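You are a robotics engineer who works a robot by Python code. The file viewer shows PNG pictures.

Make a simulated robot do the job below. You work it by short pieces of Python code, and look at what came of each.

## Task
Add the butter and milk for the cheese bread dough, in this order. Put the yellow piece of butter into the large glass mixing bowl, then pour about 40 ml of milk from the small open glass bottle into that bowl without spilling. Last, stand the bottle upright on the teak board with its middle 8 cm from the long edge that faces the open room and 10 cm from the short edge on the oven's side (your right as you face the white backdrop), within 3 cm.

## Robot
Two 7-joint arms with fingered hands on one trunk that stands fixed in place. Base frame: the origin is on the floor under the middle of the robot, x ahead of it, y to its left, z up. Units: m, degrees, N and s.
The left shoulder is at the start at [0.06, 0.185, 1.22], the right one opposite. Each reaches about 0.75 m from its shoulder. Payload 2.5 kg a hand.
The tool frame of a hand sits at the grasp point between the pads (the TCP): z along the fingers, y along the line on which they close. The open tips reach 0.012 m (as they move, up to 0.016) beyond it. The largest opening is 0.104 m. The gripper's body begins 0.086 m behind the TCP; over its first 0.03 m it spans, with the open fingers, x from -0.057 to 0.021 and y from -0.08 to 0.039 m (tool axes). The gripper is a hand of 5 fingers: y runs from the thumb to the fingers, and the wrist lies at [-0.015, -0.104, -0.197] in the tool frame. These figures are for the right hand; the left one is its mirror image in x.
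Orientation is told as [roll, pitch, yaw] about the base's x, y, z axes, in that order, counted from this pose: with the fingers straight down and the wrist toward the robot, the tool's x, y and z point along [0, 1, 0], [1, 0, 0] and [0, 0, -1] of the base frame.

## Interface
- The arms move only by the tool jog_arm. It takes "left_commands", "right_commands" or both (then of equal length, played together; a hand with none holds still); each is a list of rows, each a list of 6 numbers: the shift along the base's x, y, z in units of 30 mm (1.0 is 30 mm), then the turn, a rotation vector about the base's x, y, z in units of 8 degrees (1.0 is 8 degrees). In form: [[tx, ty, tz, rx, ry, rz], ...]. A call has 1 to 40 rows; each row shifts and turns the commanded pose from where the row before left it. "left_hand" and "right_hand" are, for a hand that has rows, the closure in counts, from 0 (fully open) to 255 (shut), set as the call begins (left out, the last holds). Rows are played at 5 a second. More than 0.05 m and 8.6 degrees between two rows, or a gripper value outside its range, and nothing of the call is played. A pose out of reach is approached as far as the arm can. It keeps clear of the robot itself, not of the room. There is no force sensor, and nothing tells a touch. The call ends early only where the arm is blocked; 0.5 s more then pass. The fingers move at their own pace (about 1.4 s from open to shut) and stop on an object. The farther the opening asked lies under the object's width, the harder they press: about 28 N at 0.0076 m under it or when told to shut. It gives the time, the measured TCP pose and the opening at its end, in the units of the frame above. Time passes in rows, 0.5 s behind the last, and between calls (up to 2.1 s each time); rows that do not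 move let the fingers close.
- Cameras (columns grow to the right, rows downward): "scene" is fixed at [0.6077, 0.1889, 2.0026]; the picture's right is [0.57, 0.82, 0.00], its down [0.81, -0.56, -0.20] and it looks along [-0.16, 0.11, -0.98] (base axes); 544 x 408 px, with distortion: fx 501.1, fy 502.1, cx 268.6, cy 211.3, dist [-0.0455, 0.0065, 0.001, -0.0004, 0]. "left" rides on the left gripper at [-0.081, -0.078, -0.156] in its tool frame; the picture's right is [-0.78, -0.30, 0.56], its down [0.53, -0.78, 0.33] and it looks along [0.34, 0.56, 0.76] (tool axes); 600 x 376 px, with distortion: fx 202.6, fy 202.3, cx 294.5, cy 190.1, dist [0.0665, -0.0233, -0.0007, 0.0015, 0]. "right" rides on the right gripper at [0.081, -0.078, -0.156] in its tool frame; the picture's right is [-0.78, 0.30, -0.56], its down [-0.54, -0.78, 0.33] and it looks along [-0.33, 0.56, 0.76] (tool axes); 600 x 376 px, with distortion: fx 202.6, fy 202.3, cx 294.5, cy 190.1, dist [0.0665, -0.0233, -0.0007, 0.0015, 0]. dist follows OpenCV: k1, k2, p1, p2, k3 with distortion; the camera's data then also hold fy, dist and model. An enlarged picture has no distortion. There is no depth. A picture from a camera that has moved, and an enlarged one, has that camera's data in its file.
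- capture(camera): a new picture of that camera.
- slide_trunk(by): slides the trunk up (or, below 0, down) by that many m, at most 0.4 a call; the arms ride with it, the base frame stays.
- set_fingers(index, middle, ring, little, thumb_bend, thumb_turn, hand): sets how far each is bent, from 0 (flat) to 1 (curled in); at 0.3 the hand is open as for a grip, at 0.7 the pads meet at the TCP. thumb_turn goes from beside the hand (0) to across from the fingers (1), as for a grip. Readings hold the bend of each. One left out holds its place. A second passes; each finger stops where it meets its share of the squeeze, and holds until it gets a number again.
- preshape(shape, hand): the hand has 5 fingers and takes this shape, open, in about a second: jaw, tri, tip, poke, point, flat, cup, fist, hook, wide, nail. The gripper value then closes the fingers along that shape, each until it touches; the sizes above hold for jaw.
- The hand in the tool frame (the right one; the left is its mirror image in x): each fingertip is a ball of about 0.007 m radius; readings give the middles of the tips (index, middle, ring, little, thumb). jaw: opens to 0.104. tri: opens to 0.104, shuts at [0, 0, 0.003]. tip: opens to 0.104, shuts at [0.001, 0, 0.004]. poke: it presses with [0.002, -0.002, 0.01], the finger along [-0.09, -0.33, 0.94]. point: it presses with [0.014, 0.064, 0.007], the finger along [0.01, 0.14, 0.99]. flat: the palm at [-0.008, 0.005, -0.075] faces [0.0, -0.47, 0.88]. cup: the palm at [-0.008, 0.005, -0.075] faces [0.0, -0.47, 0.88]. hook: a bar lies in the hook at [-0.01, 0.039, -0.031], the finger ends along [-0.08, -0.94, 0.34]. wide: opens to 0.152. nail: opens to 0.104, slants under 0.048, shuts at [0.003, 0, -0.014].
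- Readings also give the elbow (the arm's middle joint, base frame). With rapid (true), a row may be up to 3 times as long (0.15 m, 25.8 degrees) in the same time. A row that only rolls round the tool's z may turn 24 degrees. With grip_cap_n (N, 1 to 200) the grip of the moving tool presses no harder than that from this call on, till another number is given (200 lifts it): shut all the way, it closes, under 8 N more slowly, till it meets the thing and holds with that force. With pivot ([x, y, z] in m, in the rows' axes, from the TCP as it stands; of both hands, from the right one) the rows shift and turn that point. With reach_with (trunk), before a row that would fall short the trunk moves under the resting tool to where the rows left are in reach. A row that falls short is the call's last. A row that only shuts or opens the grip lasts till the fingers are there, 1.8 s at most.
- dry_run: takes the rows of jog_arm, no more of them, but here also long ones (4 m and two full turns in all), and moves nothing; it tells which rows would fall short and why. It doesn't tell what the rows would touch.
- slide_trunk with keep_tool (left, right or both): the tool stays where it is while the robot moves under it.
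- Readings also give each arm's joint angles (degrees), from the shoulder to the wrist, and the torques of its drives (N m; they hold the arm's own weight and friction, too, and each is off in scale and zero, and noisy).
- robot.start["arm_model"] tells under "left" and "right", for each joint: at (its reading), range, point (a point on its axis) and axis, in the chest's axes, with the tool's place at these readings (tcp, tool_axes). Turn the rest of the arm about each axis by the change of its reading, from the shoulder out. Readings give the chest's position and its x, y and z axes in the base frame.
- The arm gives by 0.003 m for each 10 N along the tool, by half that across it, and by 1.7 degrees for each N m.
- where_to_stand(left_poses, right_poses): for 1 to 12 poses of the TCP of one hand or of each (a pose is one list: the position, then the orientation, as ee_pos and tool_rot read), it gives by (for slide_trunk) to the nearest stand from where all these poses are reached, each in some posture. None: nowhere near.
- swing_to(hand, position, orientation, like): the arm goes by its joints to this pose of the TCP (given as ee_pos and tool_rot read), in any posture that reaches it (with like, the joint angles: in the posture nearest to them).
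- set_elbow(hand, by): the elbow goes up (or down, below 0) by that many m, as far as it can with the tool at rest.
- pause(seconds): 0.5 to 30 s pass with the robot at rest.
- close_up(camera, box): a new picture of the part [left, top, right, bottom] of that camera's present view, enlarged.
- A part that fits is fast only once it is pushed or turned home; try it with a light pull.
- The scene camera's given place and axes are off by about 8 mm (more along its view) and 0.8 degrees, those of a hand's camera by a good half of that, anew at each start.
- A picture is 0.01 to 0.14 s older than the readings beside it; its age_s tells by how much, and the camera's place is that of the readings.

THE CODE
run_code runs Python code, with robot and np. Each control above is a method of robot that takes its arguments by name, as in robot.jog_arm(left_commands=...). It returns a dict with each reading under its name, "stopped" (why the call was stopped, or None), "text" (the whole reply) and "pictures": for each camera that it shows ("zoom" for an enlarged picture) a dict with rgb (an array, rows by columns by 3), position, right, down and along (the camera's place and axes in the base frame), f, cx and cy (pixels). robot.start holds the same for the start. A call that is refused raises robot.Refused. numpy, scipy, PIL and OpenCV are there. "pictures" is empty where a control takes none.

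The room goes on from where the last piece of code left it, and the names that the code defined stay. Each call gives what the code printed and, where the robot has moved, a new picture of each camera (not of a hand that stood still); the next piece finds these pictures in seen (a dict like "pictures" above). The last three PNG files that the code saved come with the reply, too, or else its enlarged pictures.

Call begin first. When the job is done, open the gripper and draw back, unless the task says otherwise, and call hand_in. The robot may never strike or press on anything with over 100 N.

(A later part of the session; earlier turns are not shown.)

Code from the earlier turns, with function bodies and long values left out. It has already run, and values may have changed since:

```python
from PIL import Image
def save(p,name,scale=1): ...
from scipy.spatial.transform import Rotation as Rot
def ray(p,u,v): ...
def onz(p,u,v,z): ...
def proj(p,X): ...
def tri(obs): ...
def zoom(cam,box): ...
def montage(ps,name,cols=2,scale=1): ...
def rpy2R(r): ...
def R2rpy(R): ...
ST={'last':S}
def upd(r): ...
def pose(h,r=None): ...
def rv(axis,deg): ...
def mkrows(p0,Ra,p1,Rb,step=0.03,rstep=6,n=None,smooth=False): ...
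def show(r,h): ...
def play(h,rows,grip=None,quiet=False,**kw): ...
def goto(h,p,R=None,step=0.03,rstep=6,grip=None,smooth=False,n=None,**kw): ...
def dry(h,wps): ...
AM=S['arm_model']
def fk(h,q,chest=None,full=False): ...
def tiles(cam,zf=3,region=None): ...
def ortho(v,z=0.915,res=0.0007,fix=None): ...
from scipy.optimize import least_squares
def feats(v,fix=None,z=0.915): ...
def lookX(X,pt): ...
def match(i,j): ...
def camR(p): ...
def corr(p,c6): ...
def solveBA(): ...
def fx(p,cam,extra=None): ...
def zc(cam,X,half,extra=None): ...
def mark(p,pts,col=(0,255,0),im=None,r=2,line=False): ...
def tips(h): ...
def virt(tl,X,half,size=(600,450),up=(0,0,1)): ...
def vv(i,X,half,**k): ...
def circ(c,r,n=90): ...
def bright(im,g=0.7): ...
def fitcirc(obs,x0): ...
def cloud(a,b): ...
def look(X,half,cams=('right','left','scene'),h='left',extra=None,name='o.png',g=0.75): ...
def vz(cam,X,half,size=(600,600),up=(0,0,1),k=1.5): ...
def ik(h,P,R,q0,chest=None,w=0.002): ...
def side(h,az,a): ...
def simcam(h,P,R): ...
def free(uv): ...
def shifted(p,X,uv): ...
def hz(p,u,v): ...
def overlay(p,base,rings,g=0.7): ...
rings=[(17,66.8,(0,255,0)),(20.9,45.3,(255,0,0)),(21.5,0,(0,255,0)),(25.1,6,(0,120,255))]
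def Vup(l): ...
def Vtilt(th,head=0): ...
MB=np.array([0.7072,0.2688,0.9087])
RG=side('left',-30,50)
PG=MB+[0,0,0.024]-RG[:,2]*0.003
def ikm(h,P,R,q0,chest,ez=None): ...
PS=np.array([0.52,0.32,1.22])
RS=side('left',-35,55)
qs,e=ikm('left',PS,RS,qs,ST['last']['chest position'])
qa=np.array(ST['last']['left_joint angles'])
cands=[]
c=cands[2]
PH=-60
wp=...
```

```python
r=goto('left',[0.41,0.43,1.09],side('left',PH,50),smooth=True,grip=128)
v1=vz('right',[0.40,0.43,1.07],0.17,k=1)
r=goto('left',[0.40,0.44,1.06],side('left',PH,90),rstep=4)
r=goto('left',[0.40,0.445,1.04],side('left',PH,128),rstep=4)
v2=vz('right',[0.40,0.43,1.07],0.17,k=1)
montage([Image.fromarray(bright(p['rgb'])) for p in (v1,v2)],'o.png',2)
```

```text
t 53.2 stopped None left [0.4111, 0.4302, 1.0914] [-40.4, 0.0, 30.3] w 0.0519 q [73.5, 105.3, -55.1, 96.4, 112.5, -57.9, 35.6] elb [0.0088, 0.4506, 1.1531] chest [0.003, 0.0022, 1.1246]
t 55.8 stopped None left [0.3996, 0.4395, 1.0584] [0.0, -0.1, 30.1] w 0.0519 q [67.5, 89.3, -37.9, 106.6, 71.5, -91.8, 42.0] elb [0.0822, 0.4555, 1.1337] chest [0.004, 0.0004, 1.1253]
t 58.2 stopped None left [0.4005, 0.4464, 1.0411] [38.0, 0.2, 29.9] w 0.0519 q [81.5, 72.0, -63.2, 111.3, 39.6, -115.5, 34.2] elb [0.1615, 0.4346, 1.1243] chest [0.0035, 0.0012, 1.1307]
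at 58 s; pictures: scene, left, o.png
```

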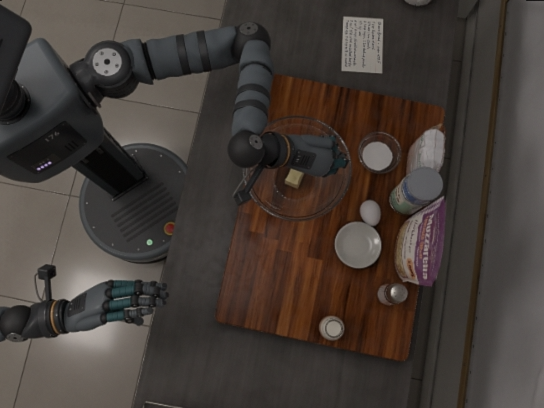

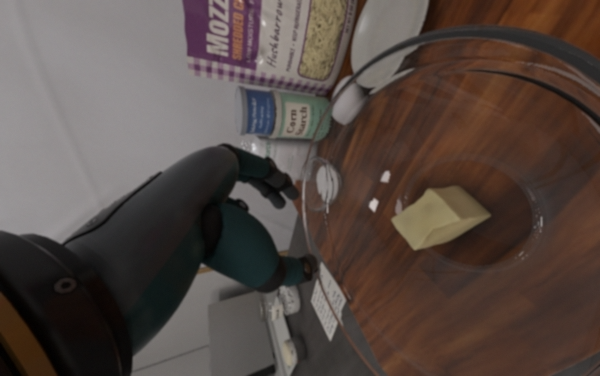

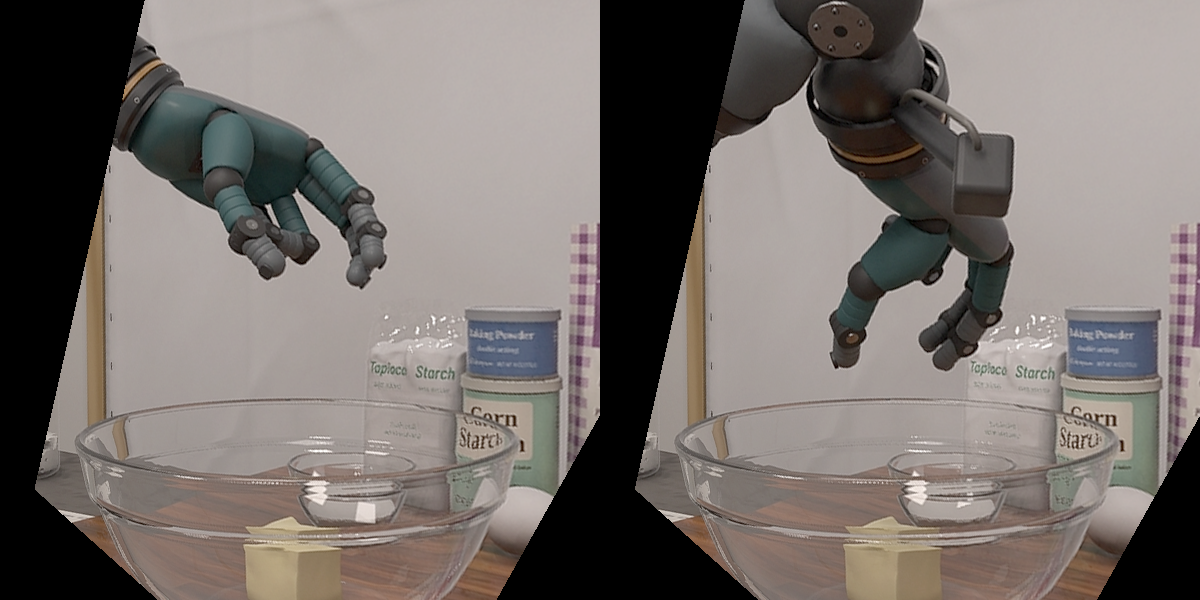

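```python
r=goto('left',[0.42,0.42,1.10],side('left',-50,60),smooth=True)
def ike(h,P,R,q0,chest,ez):
    lim=np.array(AM[h]['range'])
    def res(q):
        p,r,pts=fk(h,q,chest,True)
        return np.r_[(p-P)*100,Rot.from_matrix(r@R.T).as_rotvec()*30,(pts[3,2]-ez)*30]
    s=least_squares(res,q0,max_nfev=60);return s.x,np.linalg.norm(s.fun)
for cz in (1.125,1.2):
  for ph in (-45,-60,-80,-100):
    R=side('left',ph,121);f=np.array([np.cos(np.radians(ph)),np.sin(np.radians(ph)),0])
    P=np.array([0.428,0.417,1.0])-0.04*f
    print(cz,ph,[ike('left',P,R,np.array([81,72,-63,111,40,-110,34.]),[0.004,0.002,cz],cz+d)[0].round().astype(int).tolist() for d in (-0.04,0.02,0.08)])
```

```text
t 62.1 stopped None left [0.418, 0.4194, 1.0994] [-29.7, -0.2, 40.2] w 0.0519 q [78.7, 99.2, -50.9, 105.8, 87.6, -71.4, 58.9] elb [0.0361, 0.4542, 1.1507] chest [0.0042, 0.0024, 1.1309]
1.125 -45 [[65, 66, -47, 104, 33, -121, 44], [101, 71, -93, 104, 50, -111, 56], [135, 65, -136, 104, 62, -99, 65]]
1.125 -60 [[57, 72, -39, 110, 37, -110, 34], [107, 77, -98, 110, 49, -100, 45], [147, 69, -148, 110, 59, -88, 54]]
1.125 -80 [[37, 78, -18, 113, 44, -93, 18], [132, 85, -123, 113, 52, -82, 28], [170, 72, -171, 113, 59, -70, 36]]
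1.125 -100 [[-353, 80, 372, 111, 55, -76, -3], [29, 94, -21, 111, 62, -64, 5], [9, 108, -11, 111, 67, -51, 13]]
1.2 -45 [[64, 70, -63, 105, 37, -109, 58], [105, 70, -113, 105, 50, -100, 68], [131, 61, -149, 105, 61, -87, 77]]
1.2 -60 [[54, 75, -53, 111, 35, -98, 46], [111, 76, -119, 111, 45, -89, 57], [140, 65, -158, 111, 54, -77, 67]]
1.2 -80 [[22, 81, -22, 114, 38, -80, 29], [138, 83, -146, 114, 44, -71, 40], [158, 70, -176, 114, 48, -60, 52]]
1.2 -100 [[163, 99, -162, 112, 48, -62, 6], [19, 95, -28, 112, 50, -51, 18], [-6, 109, -14, 112, 50, -39, 31]]
at 62 s; pictures: scene, left
```

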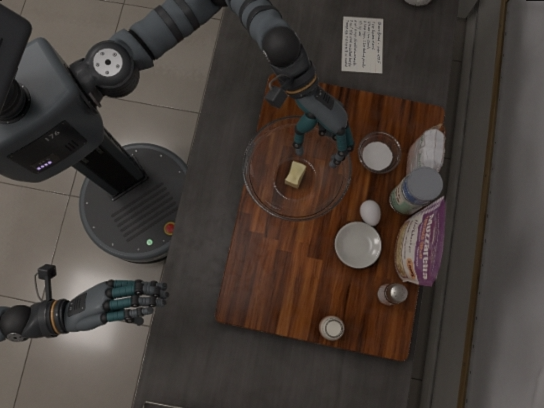

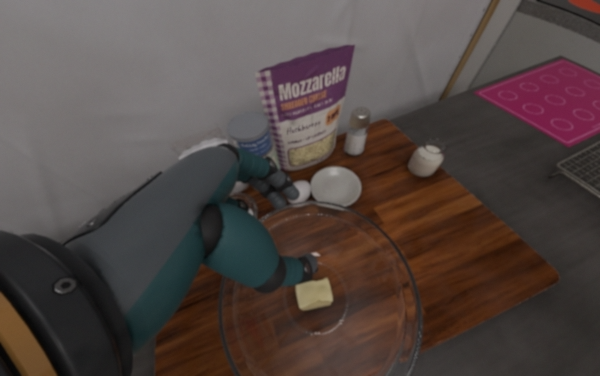

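```python
r=upd(robot.slide_trunk(by=0.05,keep_tool='right'));show(r,'left');show(r,'right')
PH=-70;A0=45
r=goto('left',[0.41,0.44,1.07],side('left',PH,A0),smooth=True)
r=goto('left',[0.41,0.45,1.03],side('left',PH,A0+40),rstep=4)
r=goto('left',[0.412,0.455,1.005],side('left',PH,A0+78),rstep=4)
v2=vz('right',[0.40,0.43,1.03],0.17,k=1)
Image.fromarray(bright(v2['rgb'])).save('o.png')
```

```text
t 63.5 stopped None left [0.4182, 0.4207, 1.1504] [-29.7, -0.2, 40.2] w 0.0519 q [82.5, 98.4, -53.5, 105.5, 87.0, -72.9, 58.8] elb [0.0357, 0.4538, 1.1934] chest [0.0037, 0.0024, 1.178]
t 63.5 stopped None right [0.4818, 0.0086, 1.1103] [-43.9, -46.7, 98.5] w 0.1038 q [88.3, 55.3, -96.4, 113.1, -129.5, -11.6, -173.4] elb [0.2303, -0.3979, 1.1696] chest [0.0037, 0.0024, 1.178]
t 65.3 stopped None left [0.4096, 0.4391, 1.0717] [-45.2, -0.1, 19.8] w 0.0519 q [83.8, 103.0, -81.1, 86.3, 133.1, -52.7, 5.2] elb [0.0208, 0.4539, 1.1856] chest [0.0034, 0.0026, 1.178]
t 67.9 stopped None left [0.4093, 0.4501, 1.0277] [-5.1, 0.2, 20.0] w 0.0519 q [75.0, 97.9, -67.1, 104.2, 80.2, -62.3, 31.3] elb [0.0414, 0.4549, 1.1905] chest [0.0038, 0.0023, 1.178]
t 70.5 stopped None left [0.4122, 0.4565, 1.0042] [33.2, 0.1, 20.2] w 0.0519 q [68.1, 81.3, -67.1, 114.3, 39.5, -90.4, 39.7] elb [0.1181, 0.4488, 1.1721] chest [0.0042, 0.0012, 1.1844]
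at 70 s; pictures: scene, left, o.png
```

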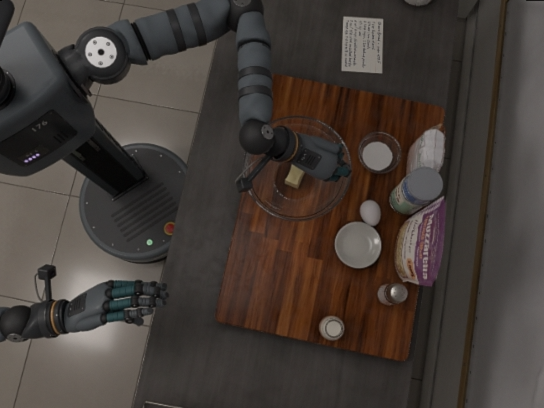

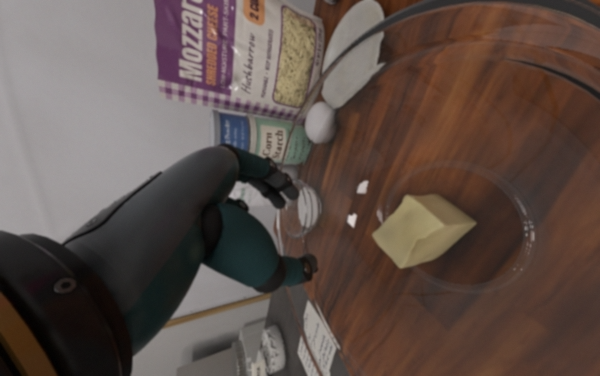

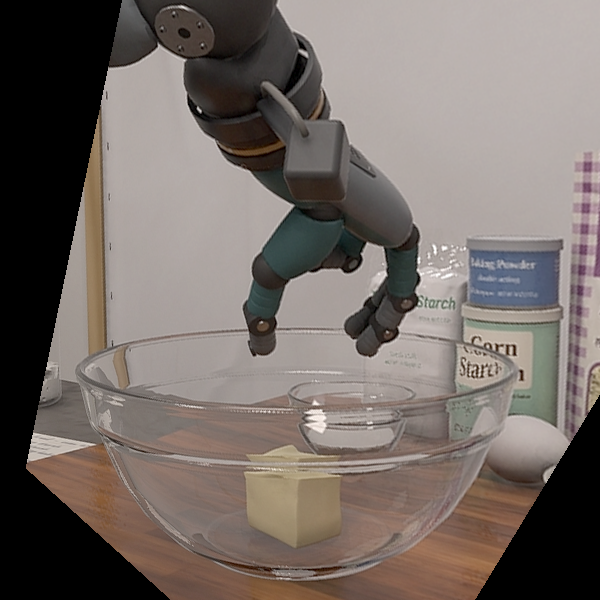

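```python
r=goto('left',[0.43,0.42,1.10],side('left',-55,60),smooth=True,grip=40)
RG=side('left',-30,A0);PG=MB+[0,0,0.0245]-RG[:,2]*0.003
r=goto('left',[0.57,0.33,1.09],RG,smooth=True)
r=goto('left',PG-RG[:,2]*0.09,RG,smooth=True)
def bottle_pts(base,ax=np.array([0,0,1.])):
    return np.vstack([circ(base+[0,0,0.0668],0.017,16),circ(base+[0,0,0.006],0.025,16)])
zs=look(MB+[-0.03,0.01,0.06],0.14,extra=bottle_pts(MB))
```

```text
t 74.1 stopped None left [0.4297, 0.4182, 1.1004] [-30.2, 0.0, 35.0] w 0.0893 q [76.2, 100.6, -59.8, 104.7, 90.9, -59.1, 51.7] elb [0.0293, 0.4545, 1.1957] chest [0.0038, 0.0018, 1.1778]
t 76.4 stopped None left [0.5714, 0.3317, 1.0889] [-45.1, -0.3, 60.2] w 0.0893 q [77.4, 70.9, -66.7, 105.3, 44.7, -66.5, 114.3] elb [0.1677, 0.4358, 1.1666] chest [0.0038, 0.0017, 1.1828]
t 78.4 stopped None left [0.65, 0.3009, 1.0003] [-44.9, 0.0, 59.9] w 0.0893 q [71.9, 53.2, -73.0, 83.4, 33.3, -55.2, 118.9] elb [0.2326, 0.3873, 1.1277] chest [0.004, 0.0013, 1.1792]
at 78 s; pictures: scene, left, o.png
```

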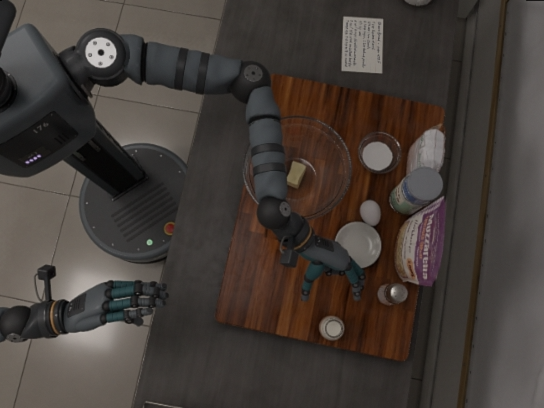

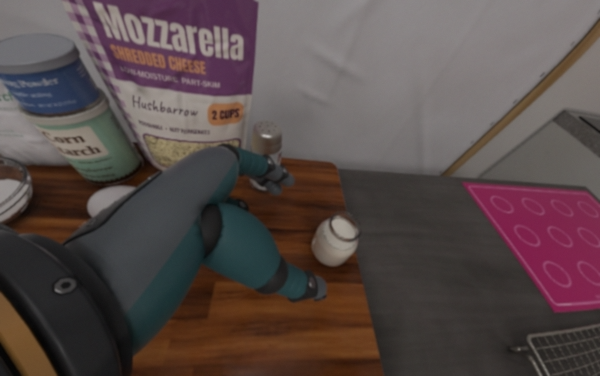

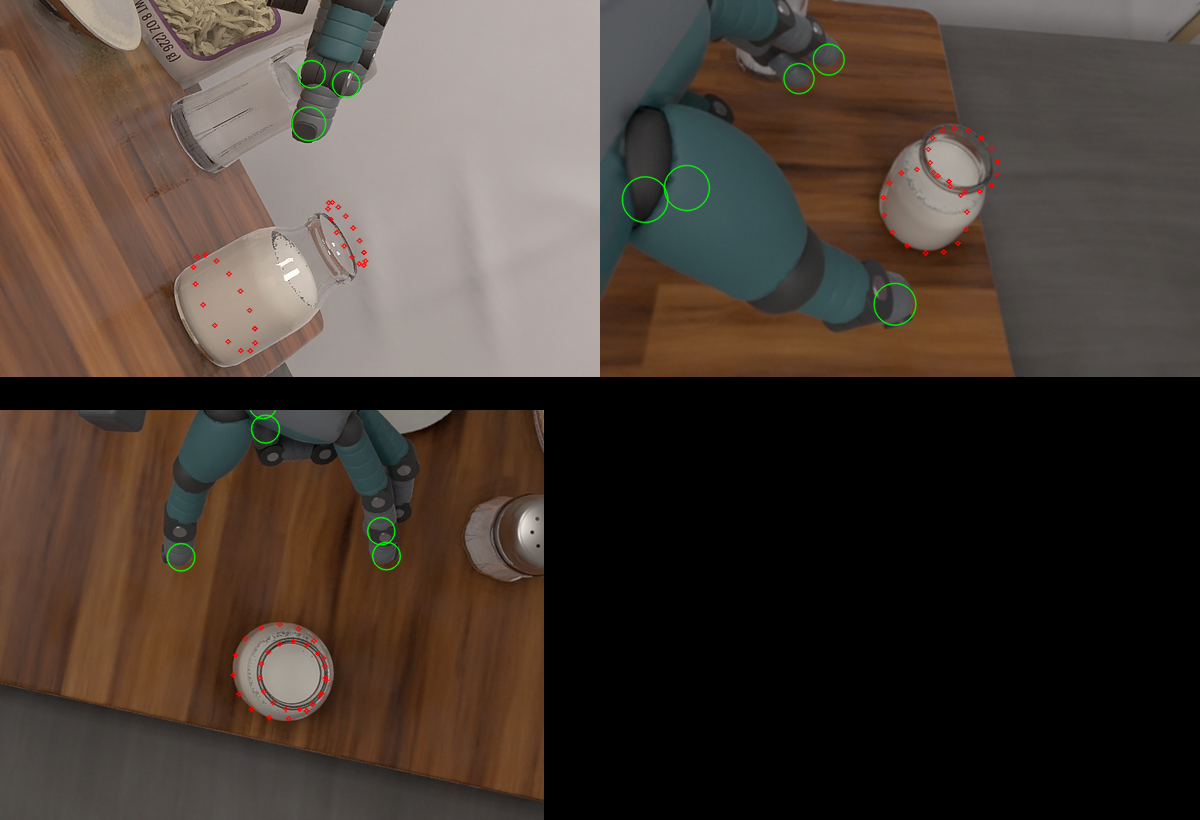

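```python
a=[vz(c,MB+[0,0,0.032],0.05,k=1.2) for c in ('right','left','scene')]
T=tips('left')
t_=vz('right',T[4],0.04,k=1.2)
im=bright(t_['rgb'])
for t in T: im=mark(t_,[t],im=im,r=t_['f']*0.007/((t-t_['position'])@t_['along']))
montage([overlay(p,MB,rings) for p in a]+[Image.fromarray(im)],'o.png',2)
print(a[0]['position'],pose('right'),ST['last']['right_joint angles'])
```

```text
[ 0.3379 -0.1034  1.0911] (array([0.4809, 0.0078, 1.111 ]), array([[-0.7865, -0.1002,  0.6094],
       [ 0.394 ,  0.6785,  0.6201],
       [-0.4755,  0.7278, -0.4942]])) [87.4, 55.5, -95.5, 113.5, -130.4, -11.1, -172.8]
at 78 s; pictures: o.png
```

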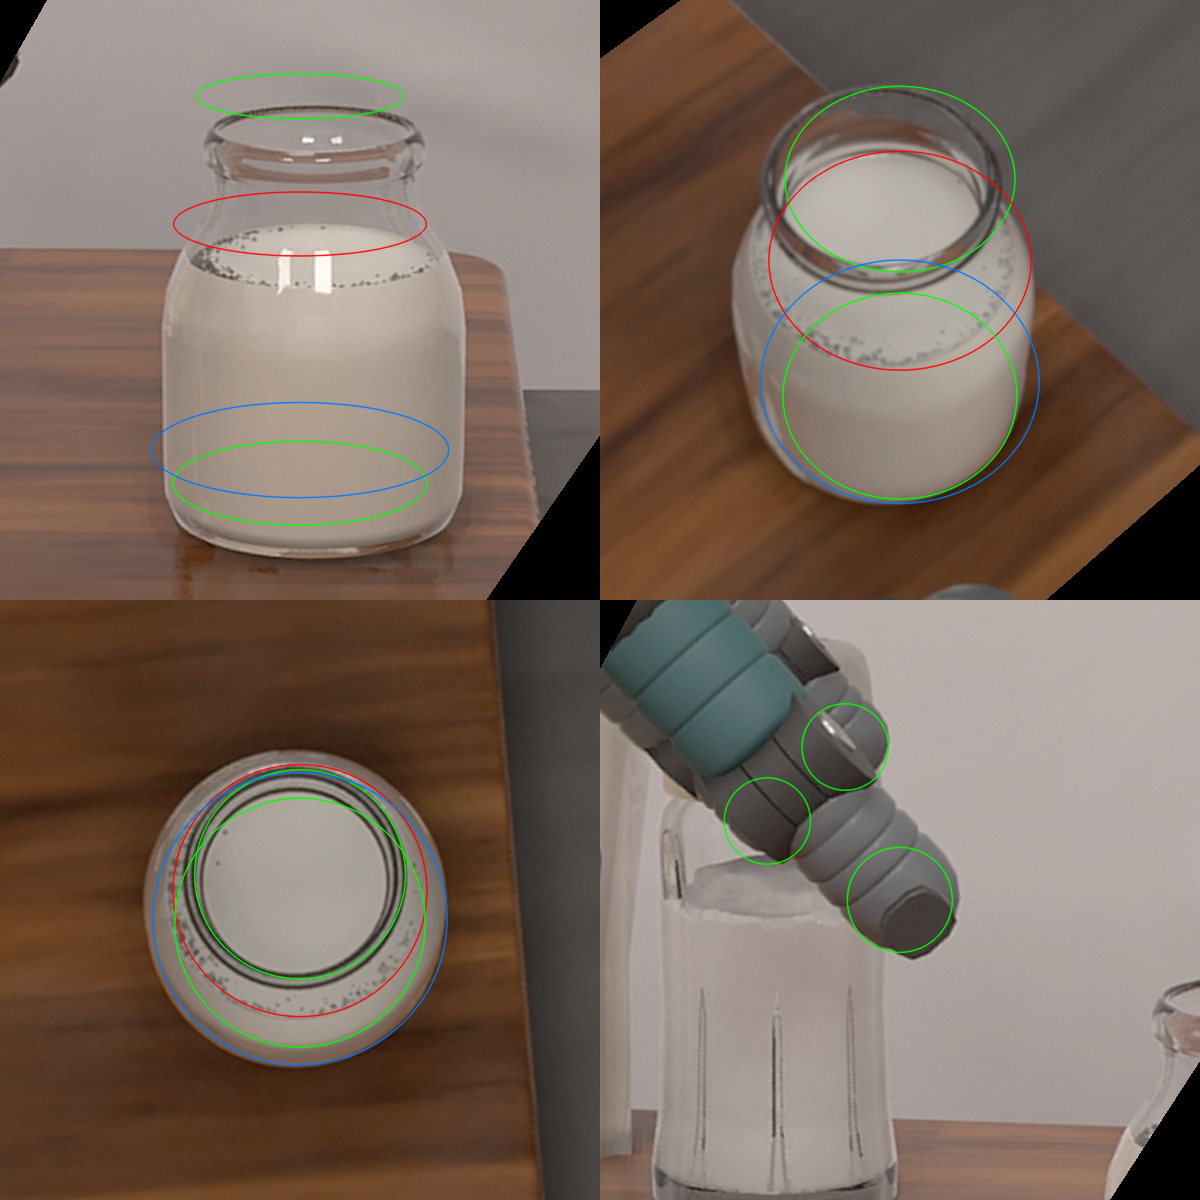

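```python
Xm,e=tri([(a[0],314,129),(a[1],282,180),(a[2],297,272)]);print(Xm,e)
MB=Xm-[0,0,0.0668]
PG=MB+[0,0,0.0245]-RG[:,2]*0.003
r=goto('left',PG-RG[:,2]*0.04+[0,0,0.003],RG,step=0.015,smooth=True)
if r['left_elbow'][2]>1.08:
    r=goto('left',PG+[0,0,0.003],RG,step=0.012,smooth=True)
def look2(X,half,cams=('right','left','scene'),ups=None,extra=None,name='o.png',size=(600,600),tp=True):
    T=tips('left');ims=[];zs=[]
    for cam in cams:
        z=vz(cam,X,half,size=size,k=1.15);im=bright(z['rgb']);zs.append(z)
        if tp:
            for t in T[[0,1,4]]: im=mark(z,[t],im=im,r=z['f']*0.007/((t-z['position'])@z['along']))
        if extra is not None:
            for c_,col in extra: im=mark(z,c_,col=col,im=im,line=True)
        ims.append(Image.fromarray(im))
    montage(ims,name,2);return zs
zs=look2(MB+[-0.015,0.01,0.035],0.075)
```

```text
[0.7095 0.2701 0.9696] [0.0017, 0.0017, 0.0018]
t 80.1 stopped None left [0.6814, 0.2867, 0.9609] [-44.9, 0.0, 59.9] w 0.0893 q [69.2, 44.0, -73.5, 70.4, 29.2, -49.5, 119.5] elb [0.2604, 0.3596, 1.1121] chest [0.0042, 0.0011, 1.1792]
t 81.5 stopped None left [0.7085, 0.27, 0.9315] [-44.8, -0.1, 60.0] w 0.0893 q [68.3, 34.6, -73.6, 56.2, 27.2, -43.7, 118.5] elb [0.2786, 0.3214, 1.1027] chest [0.0044, 0.0009, 1.1792]
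at 82 s; pictures: scene, left, o.png
```

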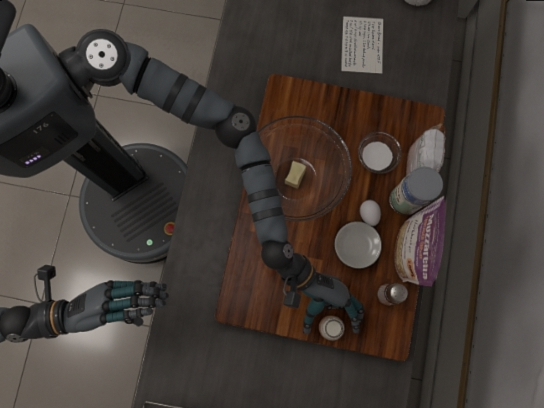

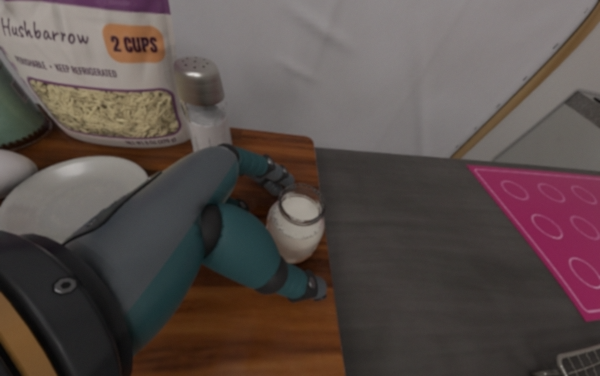

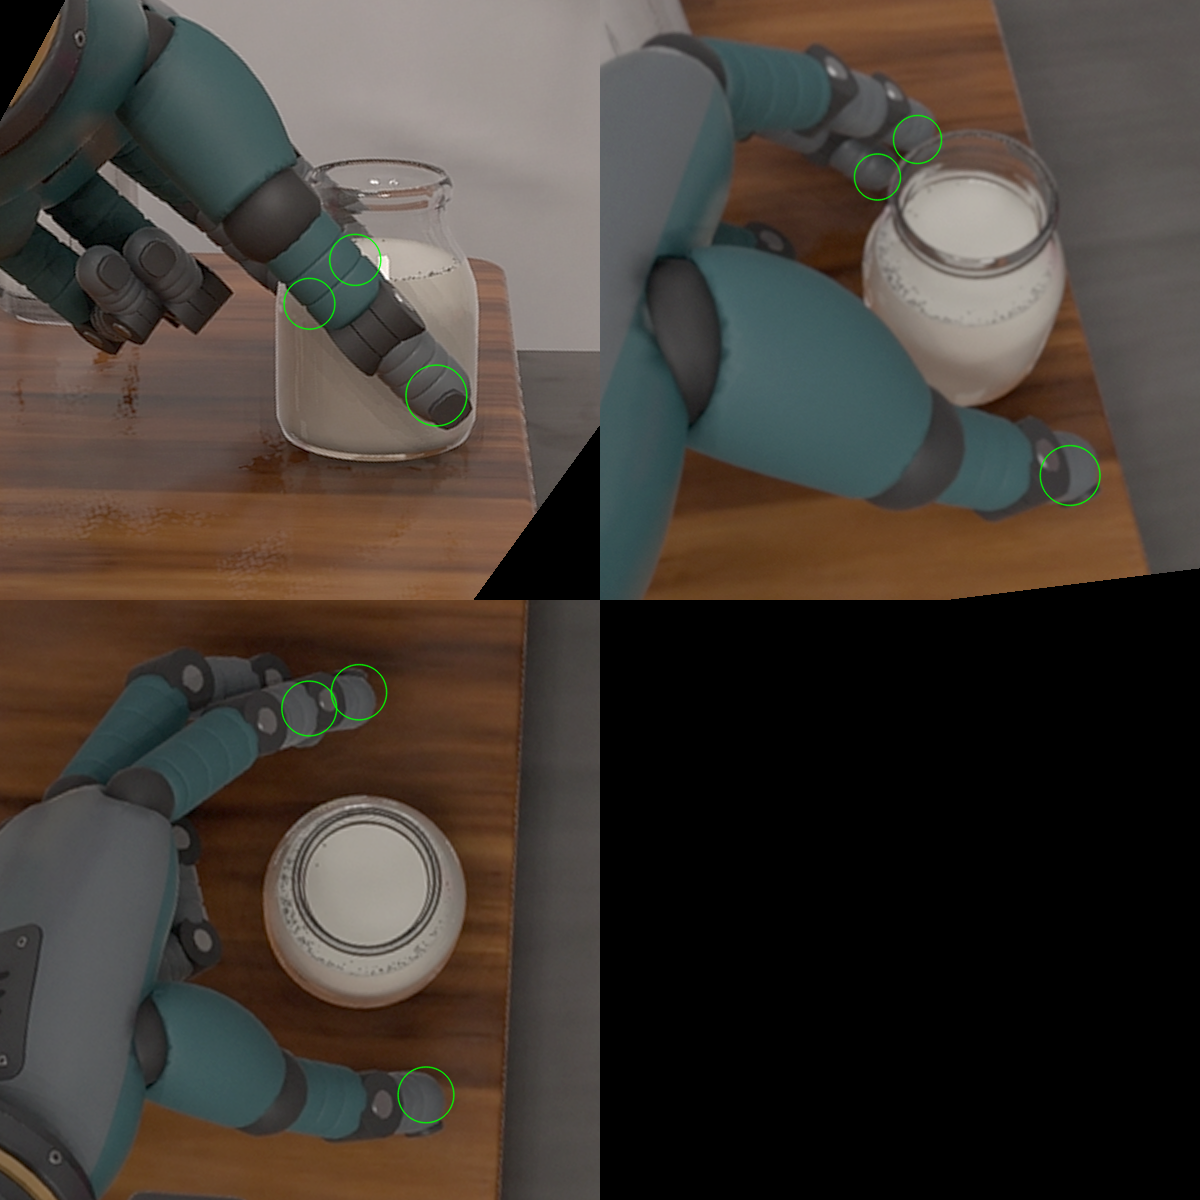

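```python
r=play('left',[[0]*6]*3,grip=105,grip_cap_n=5);print(r['left_fingertips'])
r=play('left',[[0]*6]*8,grip=255,grip_cap_n=5);print(r['left_fingertips'],r['left_bend'])
r=play('left',[[0]*6]*5,grip=255,grip_cap_n=15);print(r['left_fingertips'],r['left_bend'])
zs=look2(MB+[-0.015,0.01,0.035],0.075)
```

```text
t 83.1 stopped None left [0.7085, 0.2697, 0.9318] [-44.8, -0.1, 60.0] w 0.0611 q [68.3, 34.7, -73.6, 56.3, 27.2, -43.7, 118.5] elb [0.2786, 0.3214, 1.1027] chest [0.0044, 0.0009, 1.1792]
[[-0.0079, 0.0378, 0.0043], [0.0084, 0.0371, 0.0037], [0.0253, -0.0066, -0.055], [0.036, -0.0091, -0.0604], [-0.0006, -0.0383, 0.0025]]
t 85.7 stopped None left [0.7085, 0.2696, 0.9317] [-44.8, -0.1, 60.0] w 0.0452 q [68.3, 34.6, -73.6, 56.3, 27.2, -43.7, 118.5] elb [0.2786, 0.3214, 1.1027] chest [0.0044, 0.0009, 1.1792]
[[-0.0092, 0.0282, 0.0041], [0.0089, 0.0288, 0.0037], [0.0254, -0.0046, -0.0644], [0.0362, -0.0061, -0.0694], [-0.0003, -0.0316, 0.0032]] [0.54, 0.53, 1.0, 1.0, 0.53, 1.0]
t 86.8 stopped None left [0.7089, 0.2716, 0.932] [-45.0, -0.2, 59.9] w 0.0421 q [68.3, 34.6, -73.6, 56.3, 27.1, -43.7, 118.6] elb [0.2786, 0.3214, 1.1027] chest [0.0043, 0.0009, 1.1792]
[[-0.0092, 0.0282, 0.0041], [0.0086, 0.0284, 0.0039], [0.0254, -0.0039, -0.0652], [0.0367, -0.006, -0.0704], [-0.0001, -0.0305, 0.0022]] [0.54, 0.54, 1.0, 1.0, 0.55, 1.0]
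at 87 s; pictures: scene, left, o.png
```

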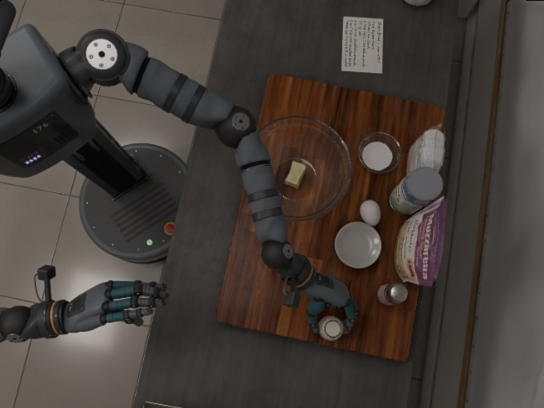

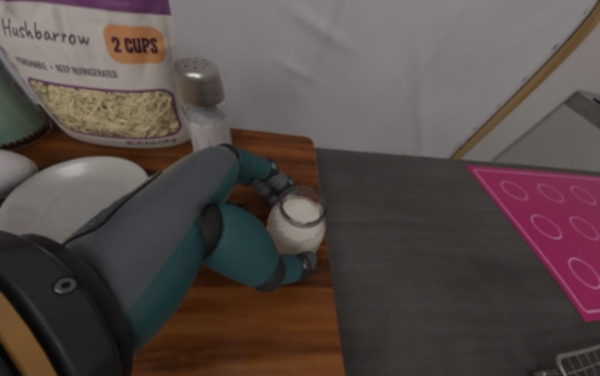

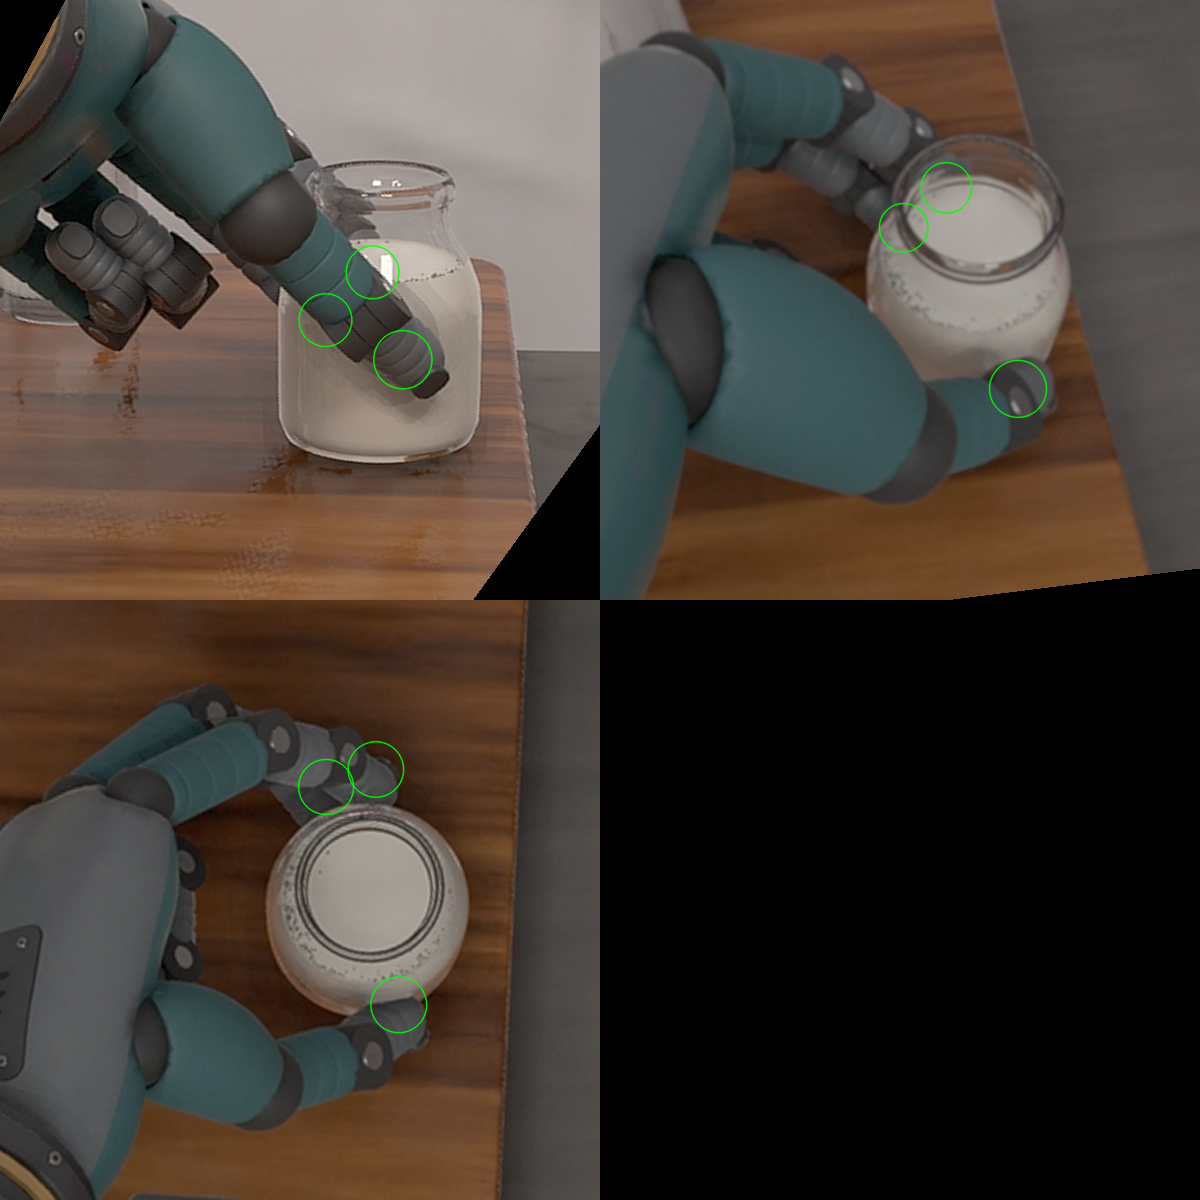

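```python
BOX=[245,170,365,290]
ref=zoom('left',BOX)
Pg,Rg=pose('left');GR=(Pg.copy(),Rg.copy())
Xm,e=tri([(zs[0],385,181),(zs[1],378,203),(zs[2],370,287)]);print(Xm,e)
mouth_t=Rg.T@(Xm-Pg);up_t=Rg.T@np.array([0,0,1.]);print(mouth_t,up_t)
r=goto('left',Pg+[-0.005,0,0.04],RG,step=0.01,smooth=True);print(r['left_fingertips'])
now=zoom('left',BOX)
def bot():
    P,R=pose('left');return P+R@mouth_t,R@up_t
m_,u_=bot()
v=vz('right',m_-0.033*u_,0.055,size=(600,377),k=1.2)
montage([Image.fromarray(bright(p['rgb'])) for p in (ref,now,v)],'o.png',2)
```

```text
[0.7088 0.2681 0.9689] [0.0026, 0.0025, 0.0023]
[-0.0273 -0.0029 -0.0249] [-0.7071  0.0035 -0.7071]
t 88.5 stopped None left [0.7039, 0.2713, 0.9734] [-44.8, -0.1, 60.0] w 0.0414 q [72.0, 38.2, -73.5, 63.3, 30.6, -49.5, 116.8] elb [0.2751, 0.3353, 1.1185] chest [0.0049, 0.0004, 1.1817]
[[-0.0084, 0.0266, 0.0033], [0.009, 0.0268, 0.0046], [0.0254, -0.0039, -0.0652], [0.0367, -0.006, -0.0704], [0.0007, -0.0304, 0.003]]
at 89 s; pictures: scene, left, o.png
```

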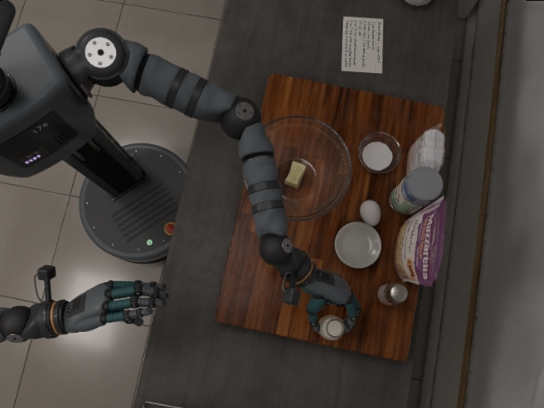

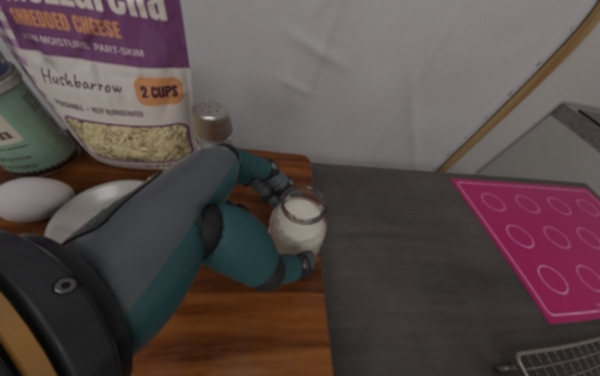

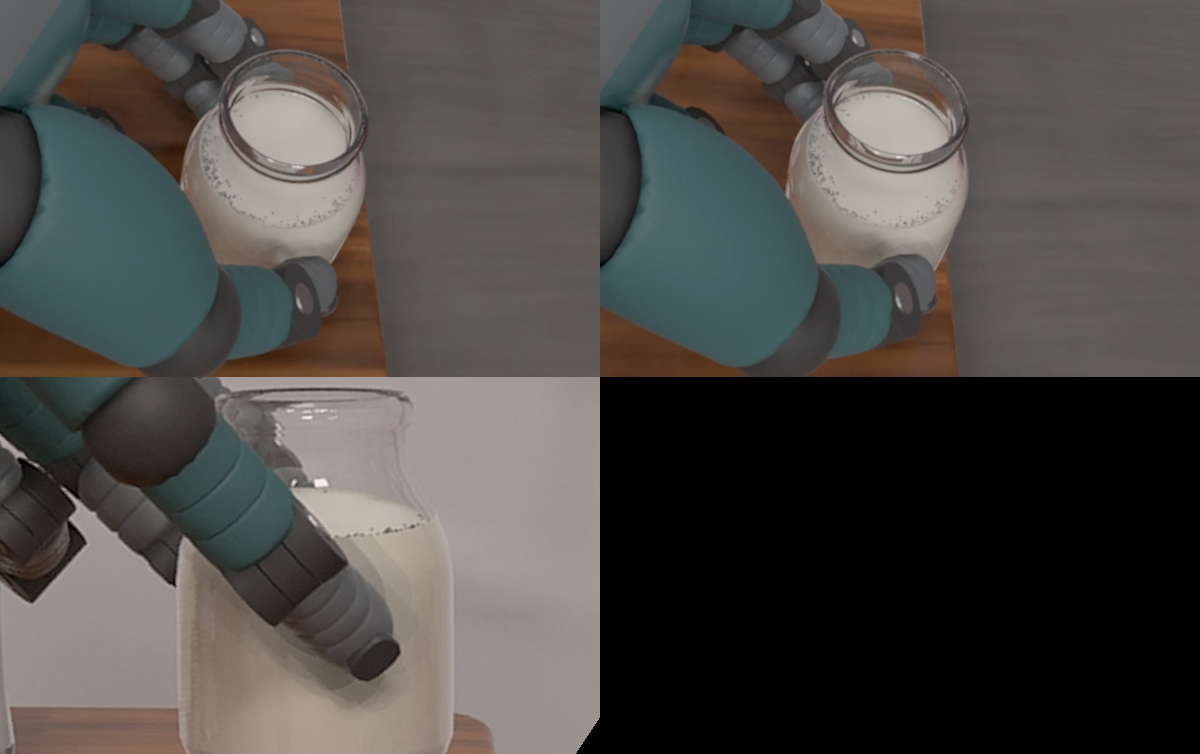

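```python
r=goto('left',[0.66,0.275,1.05],RG,step=0.015,smooth=True)
r=goto('left',[0.53,0.28,1.085],RG,step=0.018,smooth=True);print(r['left_fingertips'])
now=zoom('left',BOX)
m_,u_=bot()
zs=look2(m_-0.033*u_,0.05,tp=False,name='o2.png')
montage([Image.fromarray(bright(p['rgb'])) for p in zs+[now]],'o2.png',2)
```

```text
t 90.7 stopped None left [0.6608, 0.2743, 1.0483] [-45.2, 0.1, 60.3] w 0.0413 q [77.1, 48.6, -70.8, 83.0, 35.5, -63.1, 116.6] elb [0.2501, 0.3754, 1.1474] chest [0.0045, -0.0, 1.1824]
t 93.4 stopped None left [0.5286, 0.2797, 1.0869] [-45.2, 0.1, 60.1] w 0.0413 q [75.4, 71.9, -66.0, 120.6, 40.9, -76.0, 125.1] elb [0.1612, 0.4347, 1.1662] chest [0.0026, 0.0016, 1.1842]
[[-0.0084, 0.0266, 0.0033], [0.009, 0.0268, 0.0046], [0.0254, -0.0039, -0.0652], [0.0367, -0.006, -0.0704], [0.0007, -0.0304, 0.003]]
at 94 s; pictures: scene, left, o2.png
```

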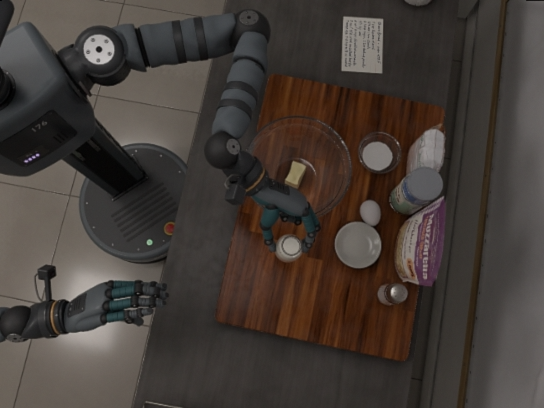

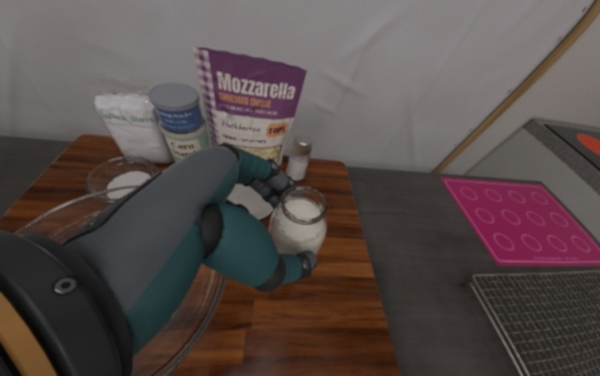

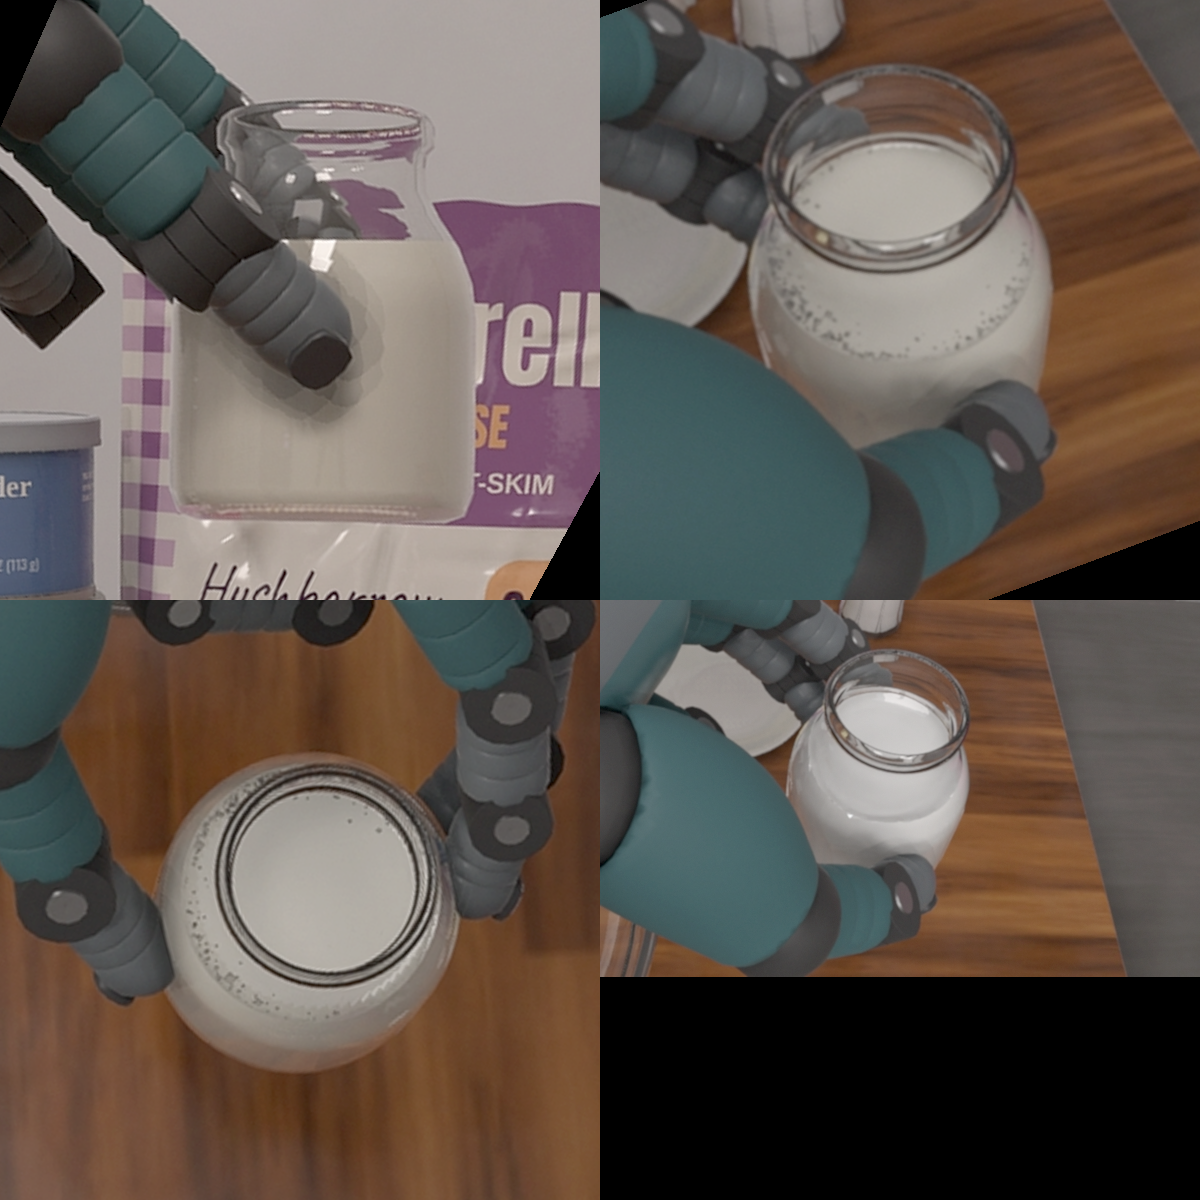

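```python
LV0=zs[0]
P,R=pose('left')
Xm,e=tri([(zs[0],326,118),(zs[1],289,157),(zs[2],326,272)]);print(Xm,e)
def hv(az): return np.array([np.cos(np.radians(az)),np.sin(np.radians(az)),0])
Z=np.array([0,0,1.])
u=Z+np.tan(np.radians(6))*hv(63.6)+np.tan(np.radians(0.9))*hv(-26.4);u/=np.linalg.norm(u)
mouth_t=R.T@(Xm-P);up_t=R.T@u;print(mouth_t,up_t)
def Bt():
    y=np.array([0,1.,0]);y=y-up_t*(y@up_t);y/=np.linalg.norm(y);return np.array([np.cross(y,up_t),y,up_t]).T
def bpose(az,th,lip=None,mouth=None):
    f=hv(az);y=hv(az+90);t=np.radians(th);u=Z*np.cos(t)+f*np.sin(t);x=np.cross(y,u)
    R=np.array([x,y,u]).T@Bt().T
    if mouth is None: mouth=np.array(lip)-0.017*x
    return np.array(mouth)-R@mouth_t,R
CB=np.array([0.3947,0.3936,0])
def lipz(th): return np.interp(th,[0,20,40,55,70,80],[1.09,1.062,1.034,1.017,1.003,0.997])
for ph in (-70,-80,-90):
    L=CB+0.032*hv(ph)+0.015*hv(ph+90)
    for th in (0,45,78):
        Pp,Rp=bpose(ph,th,L+Z*lipz(th))
        q,e=ike('left',Pp,Rp,np.array([68,81,-67,114,40,-90,40.]),ST['last']['chest position'],1.17)
        print(ph,th,Pp.round(3),R2rpy(Rp).round(),q.round(),round(e,3),'cam',simcam('left',Pp,Rp)['position'].round(3))
```

```text
[0.5332 0.2794 1.1219] [0.0018, 0.0008, 0.0017]
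[-0.0278  0.0019 -0.0218] [-0.7122  0.1035 -0.6943]
-70 0 [0.414 0.389 1.055] [-46.  -6.  20.] [ 100.  107. -100.  102.  125.  -39.   10.] 0.0 cam [0.306 0.408 1.213]
-70 45 [0.408 0.406 1.018] [-1. -4. 16.] [ 115.   98. -107.  117.   66.  -65.   39.] 0.0 cam [0.344 0.306 1.169]
-70 78 [0.408 0.406 1.011] [32. -1. 14.] [ 72.  80. -70. 123.  40. -93.  43.] 0.0 cam [0.368 0.239 1.098]
-80 0 [0.413 0.385 1.055] [-46.  -6.  10.] [ 104.  102. -104.   92.  136.  -49.   -5.] 0.0 cam [0.31  0.423 1.213]
-80 45 [0.41  0.404 1.018] [-1. -4.  6.] [ 113.   99. -105.  113.   75.  -60.   24.] 0.0 cam [0.329 0.316 1.169]
-80 78 [0.41  0.403 1.011] [32. -1.  4.] [ 55.  85. -53. 126.  41. -84.  35.] 0.0 cam [0.341 0.246 1.098]
-90 0 [0.411 0.382 1.055] [-46.  -6.   0.] [ 116.   97. -116.   83.  142.  -60.  -16.] 0.0 cam [0.317 0.438 1.213]
-90 45 [0.411 0.401 1.018] [-1. -4. -4.] [-66.  81.  74. 109.  85. -57.   8.] 0.0 cam [0.317 0.328 1.169]
-90 78 [0.411 0.4   1.011] [32. -1. -6.] [-11.  87.  12. 127.  43. -74.  25.] 0.0 cam [0.317 0.257 1.098]
at 94 s; pictures: none, as the robot has not moved
```

```python
PH=-72;L=CB+0.032*hv(PH)+0.015*hv(PH+90)
Pp,Rp=bpose(PH,0,L+Z*1.112)
r=goto('left',Pp,Rp,step=0.018,rstep=3.5,smooth=True);print(r['left_fingertips'])
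def side_view(half=0.05,size=(800,800)):
    m_,u_=bot();return vz('right',m_-0.033*u_,half,size=size,k=1.15)
LV1=side_view();now=zoom('left',BOX);print(bot())
montage([Image.fromarray(bright(p['rgb'])) for p in (LV1,now)],'o.png',2)
```

```text
t 98.4 stopped None left [0.4144, 0.3894, 1.0743] [-45.6, -5.8, 17.8] w 0.0402 q [81.1, 106.7, -81.2, 100.6, 133.1, -40.3, 6.3] elb [0.0022, 0.4491, 1.1922] chest [0.0024, 0.0018, 1.181]
[[-0.0084, 0.0266, 0.0033], [0.009, 0.0268, 0.0046], [0.0252, -0.0038, -0.0661], [0.0367, -0.006, -0.0704], [0.0007, -0.0304, 0.003]]
(array([0.414 , 0.3852, 1.1094]), array([ 0.0031, -0.0014,  1.    ]))
at 98 s; pictures: scene, left, o.png
```

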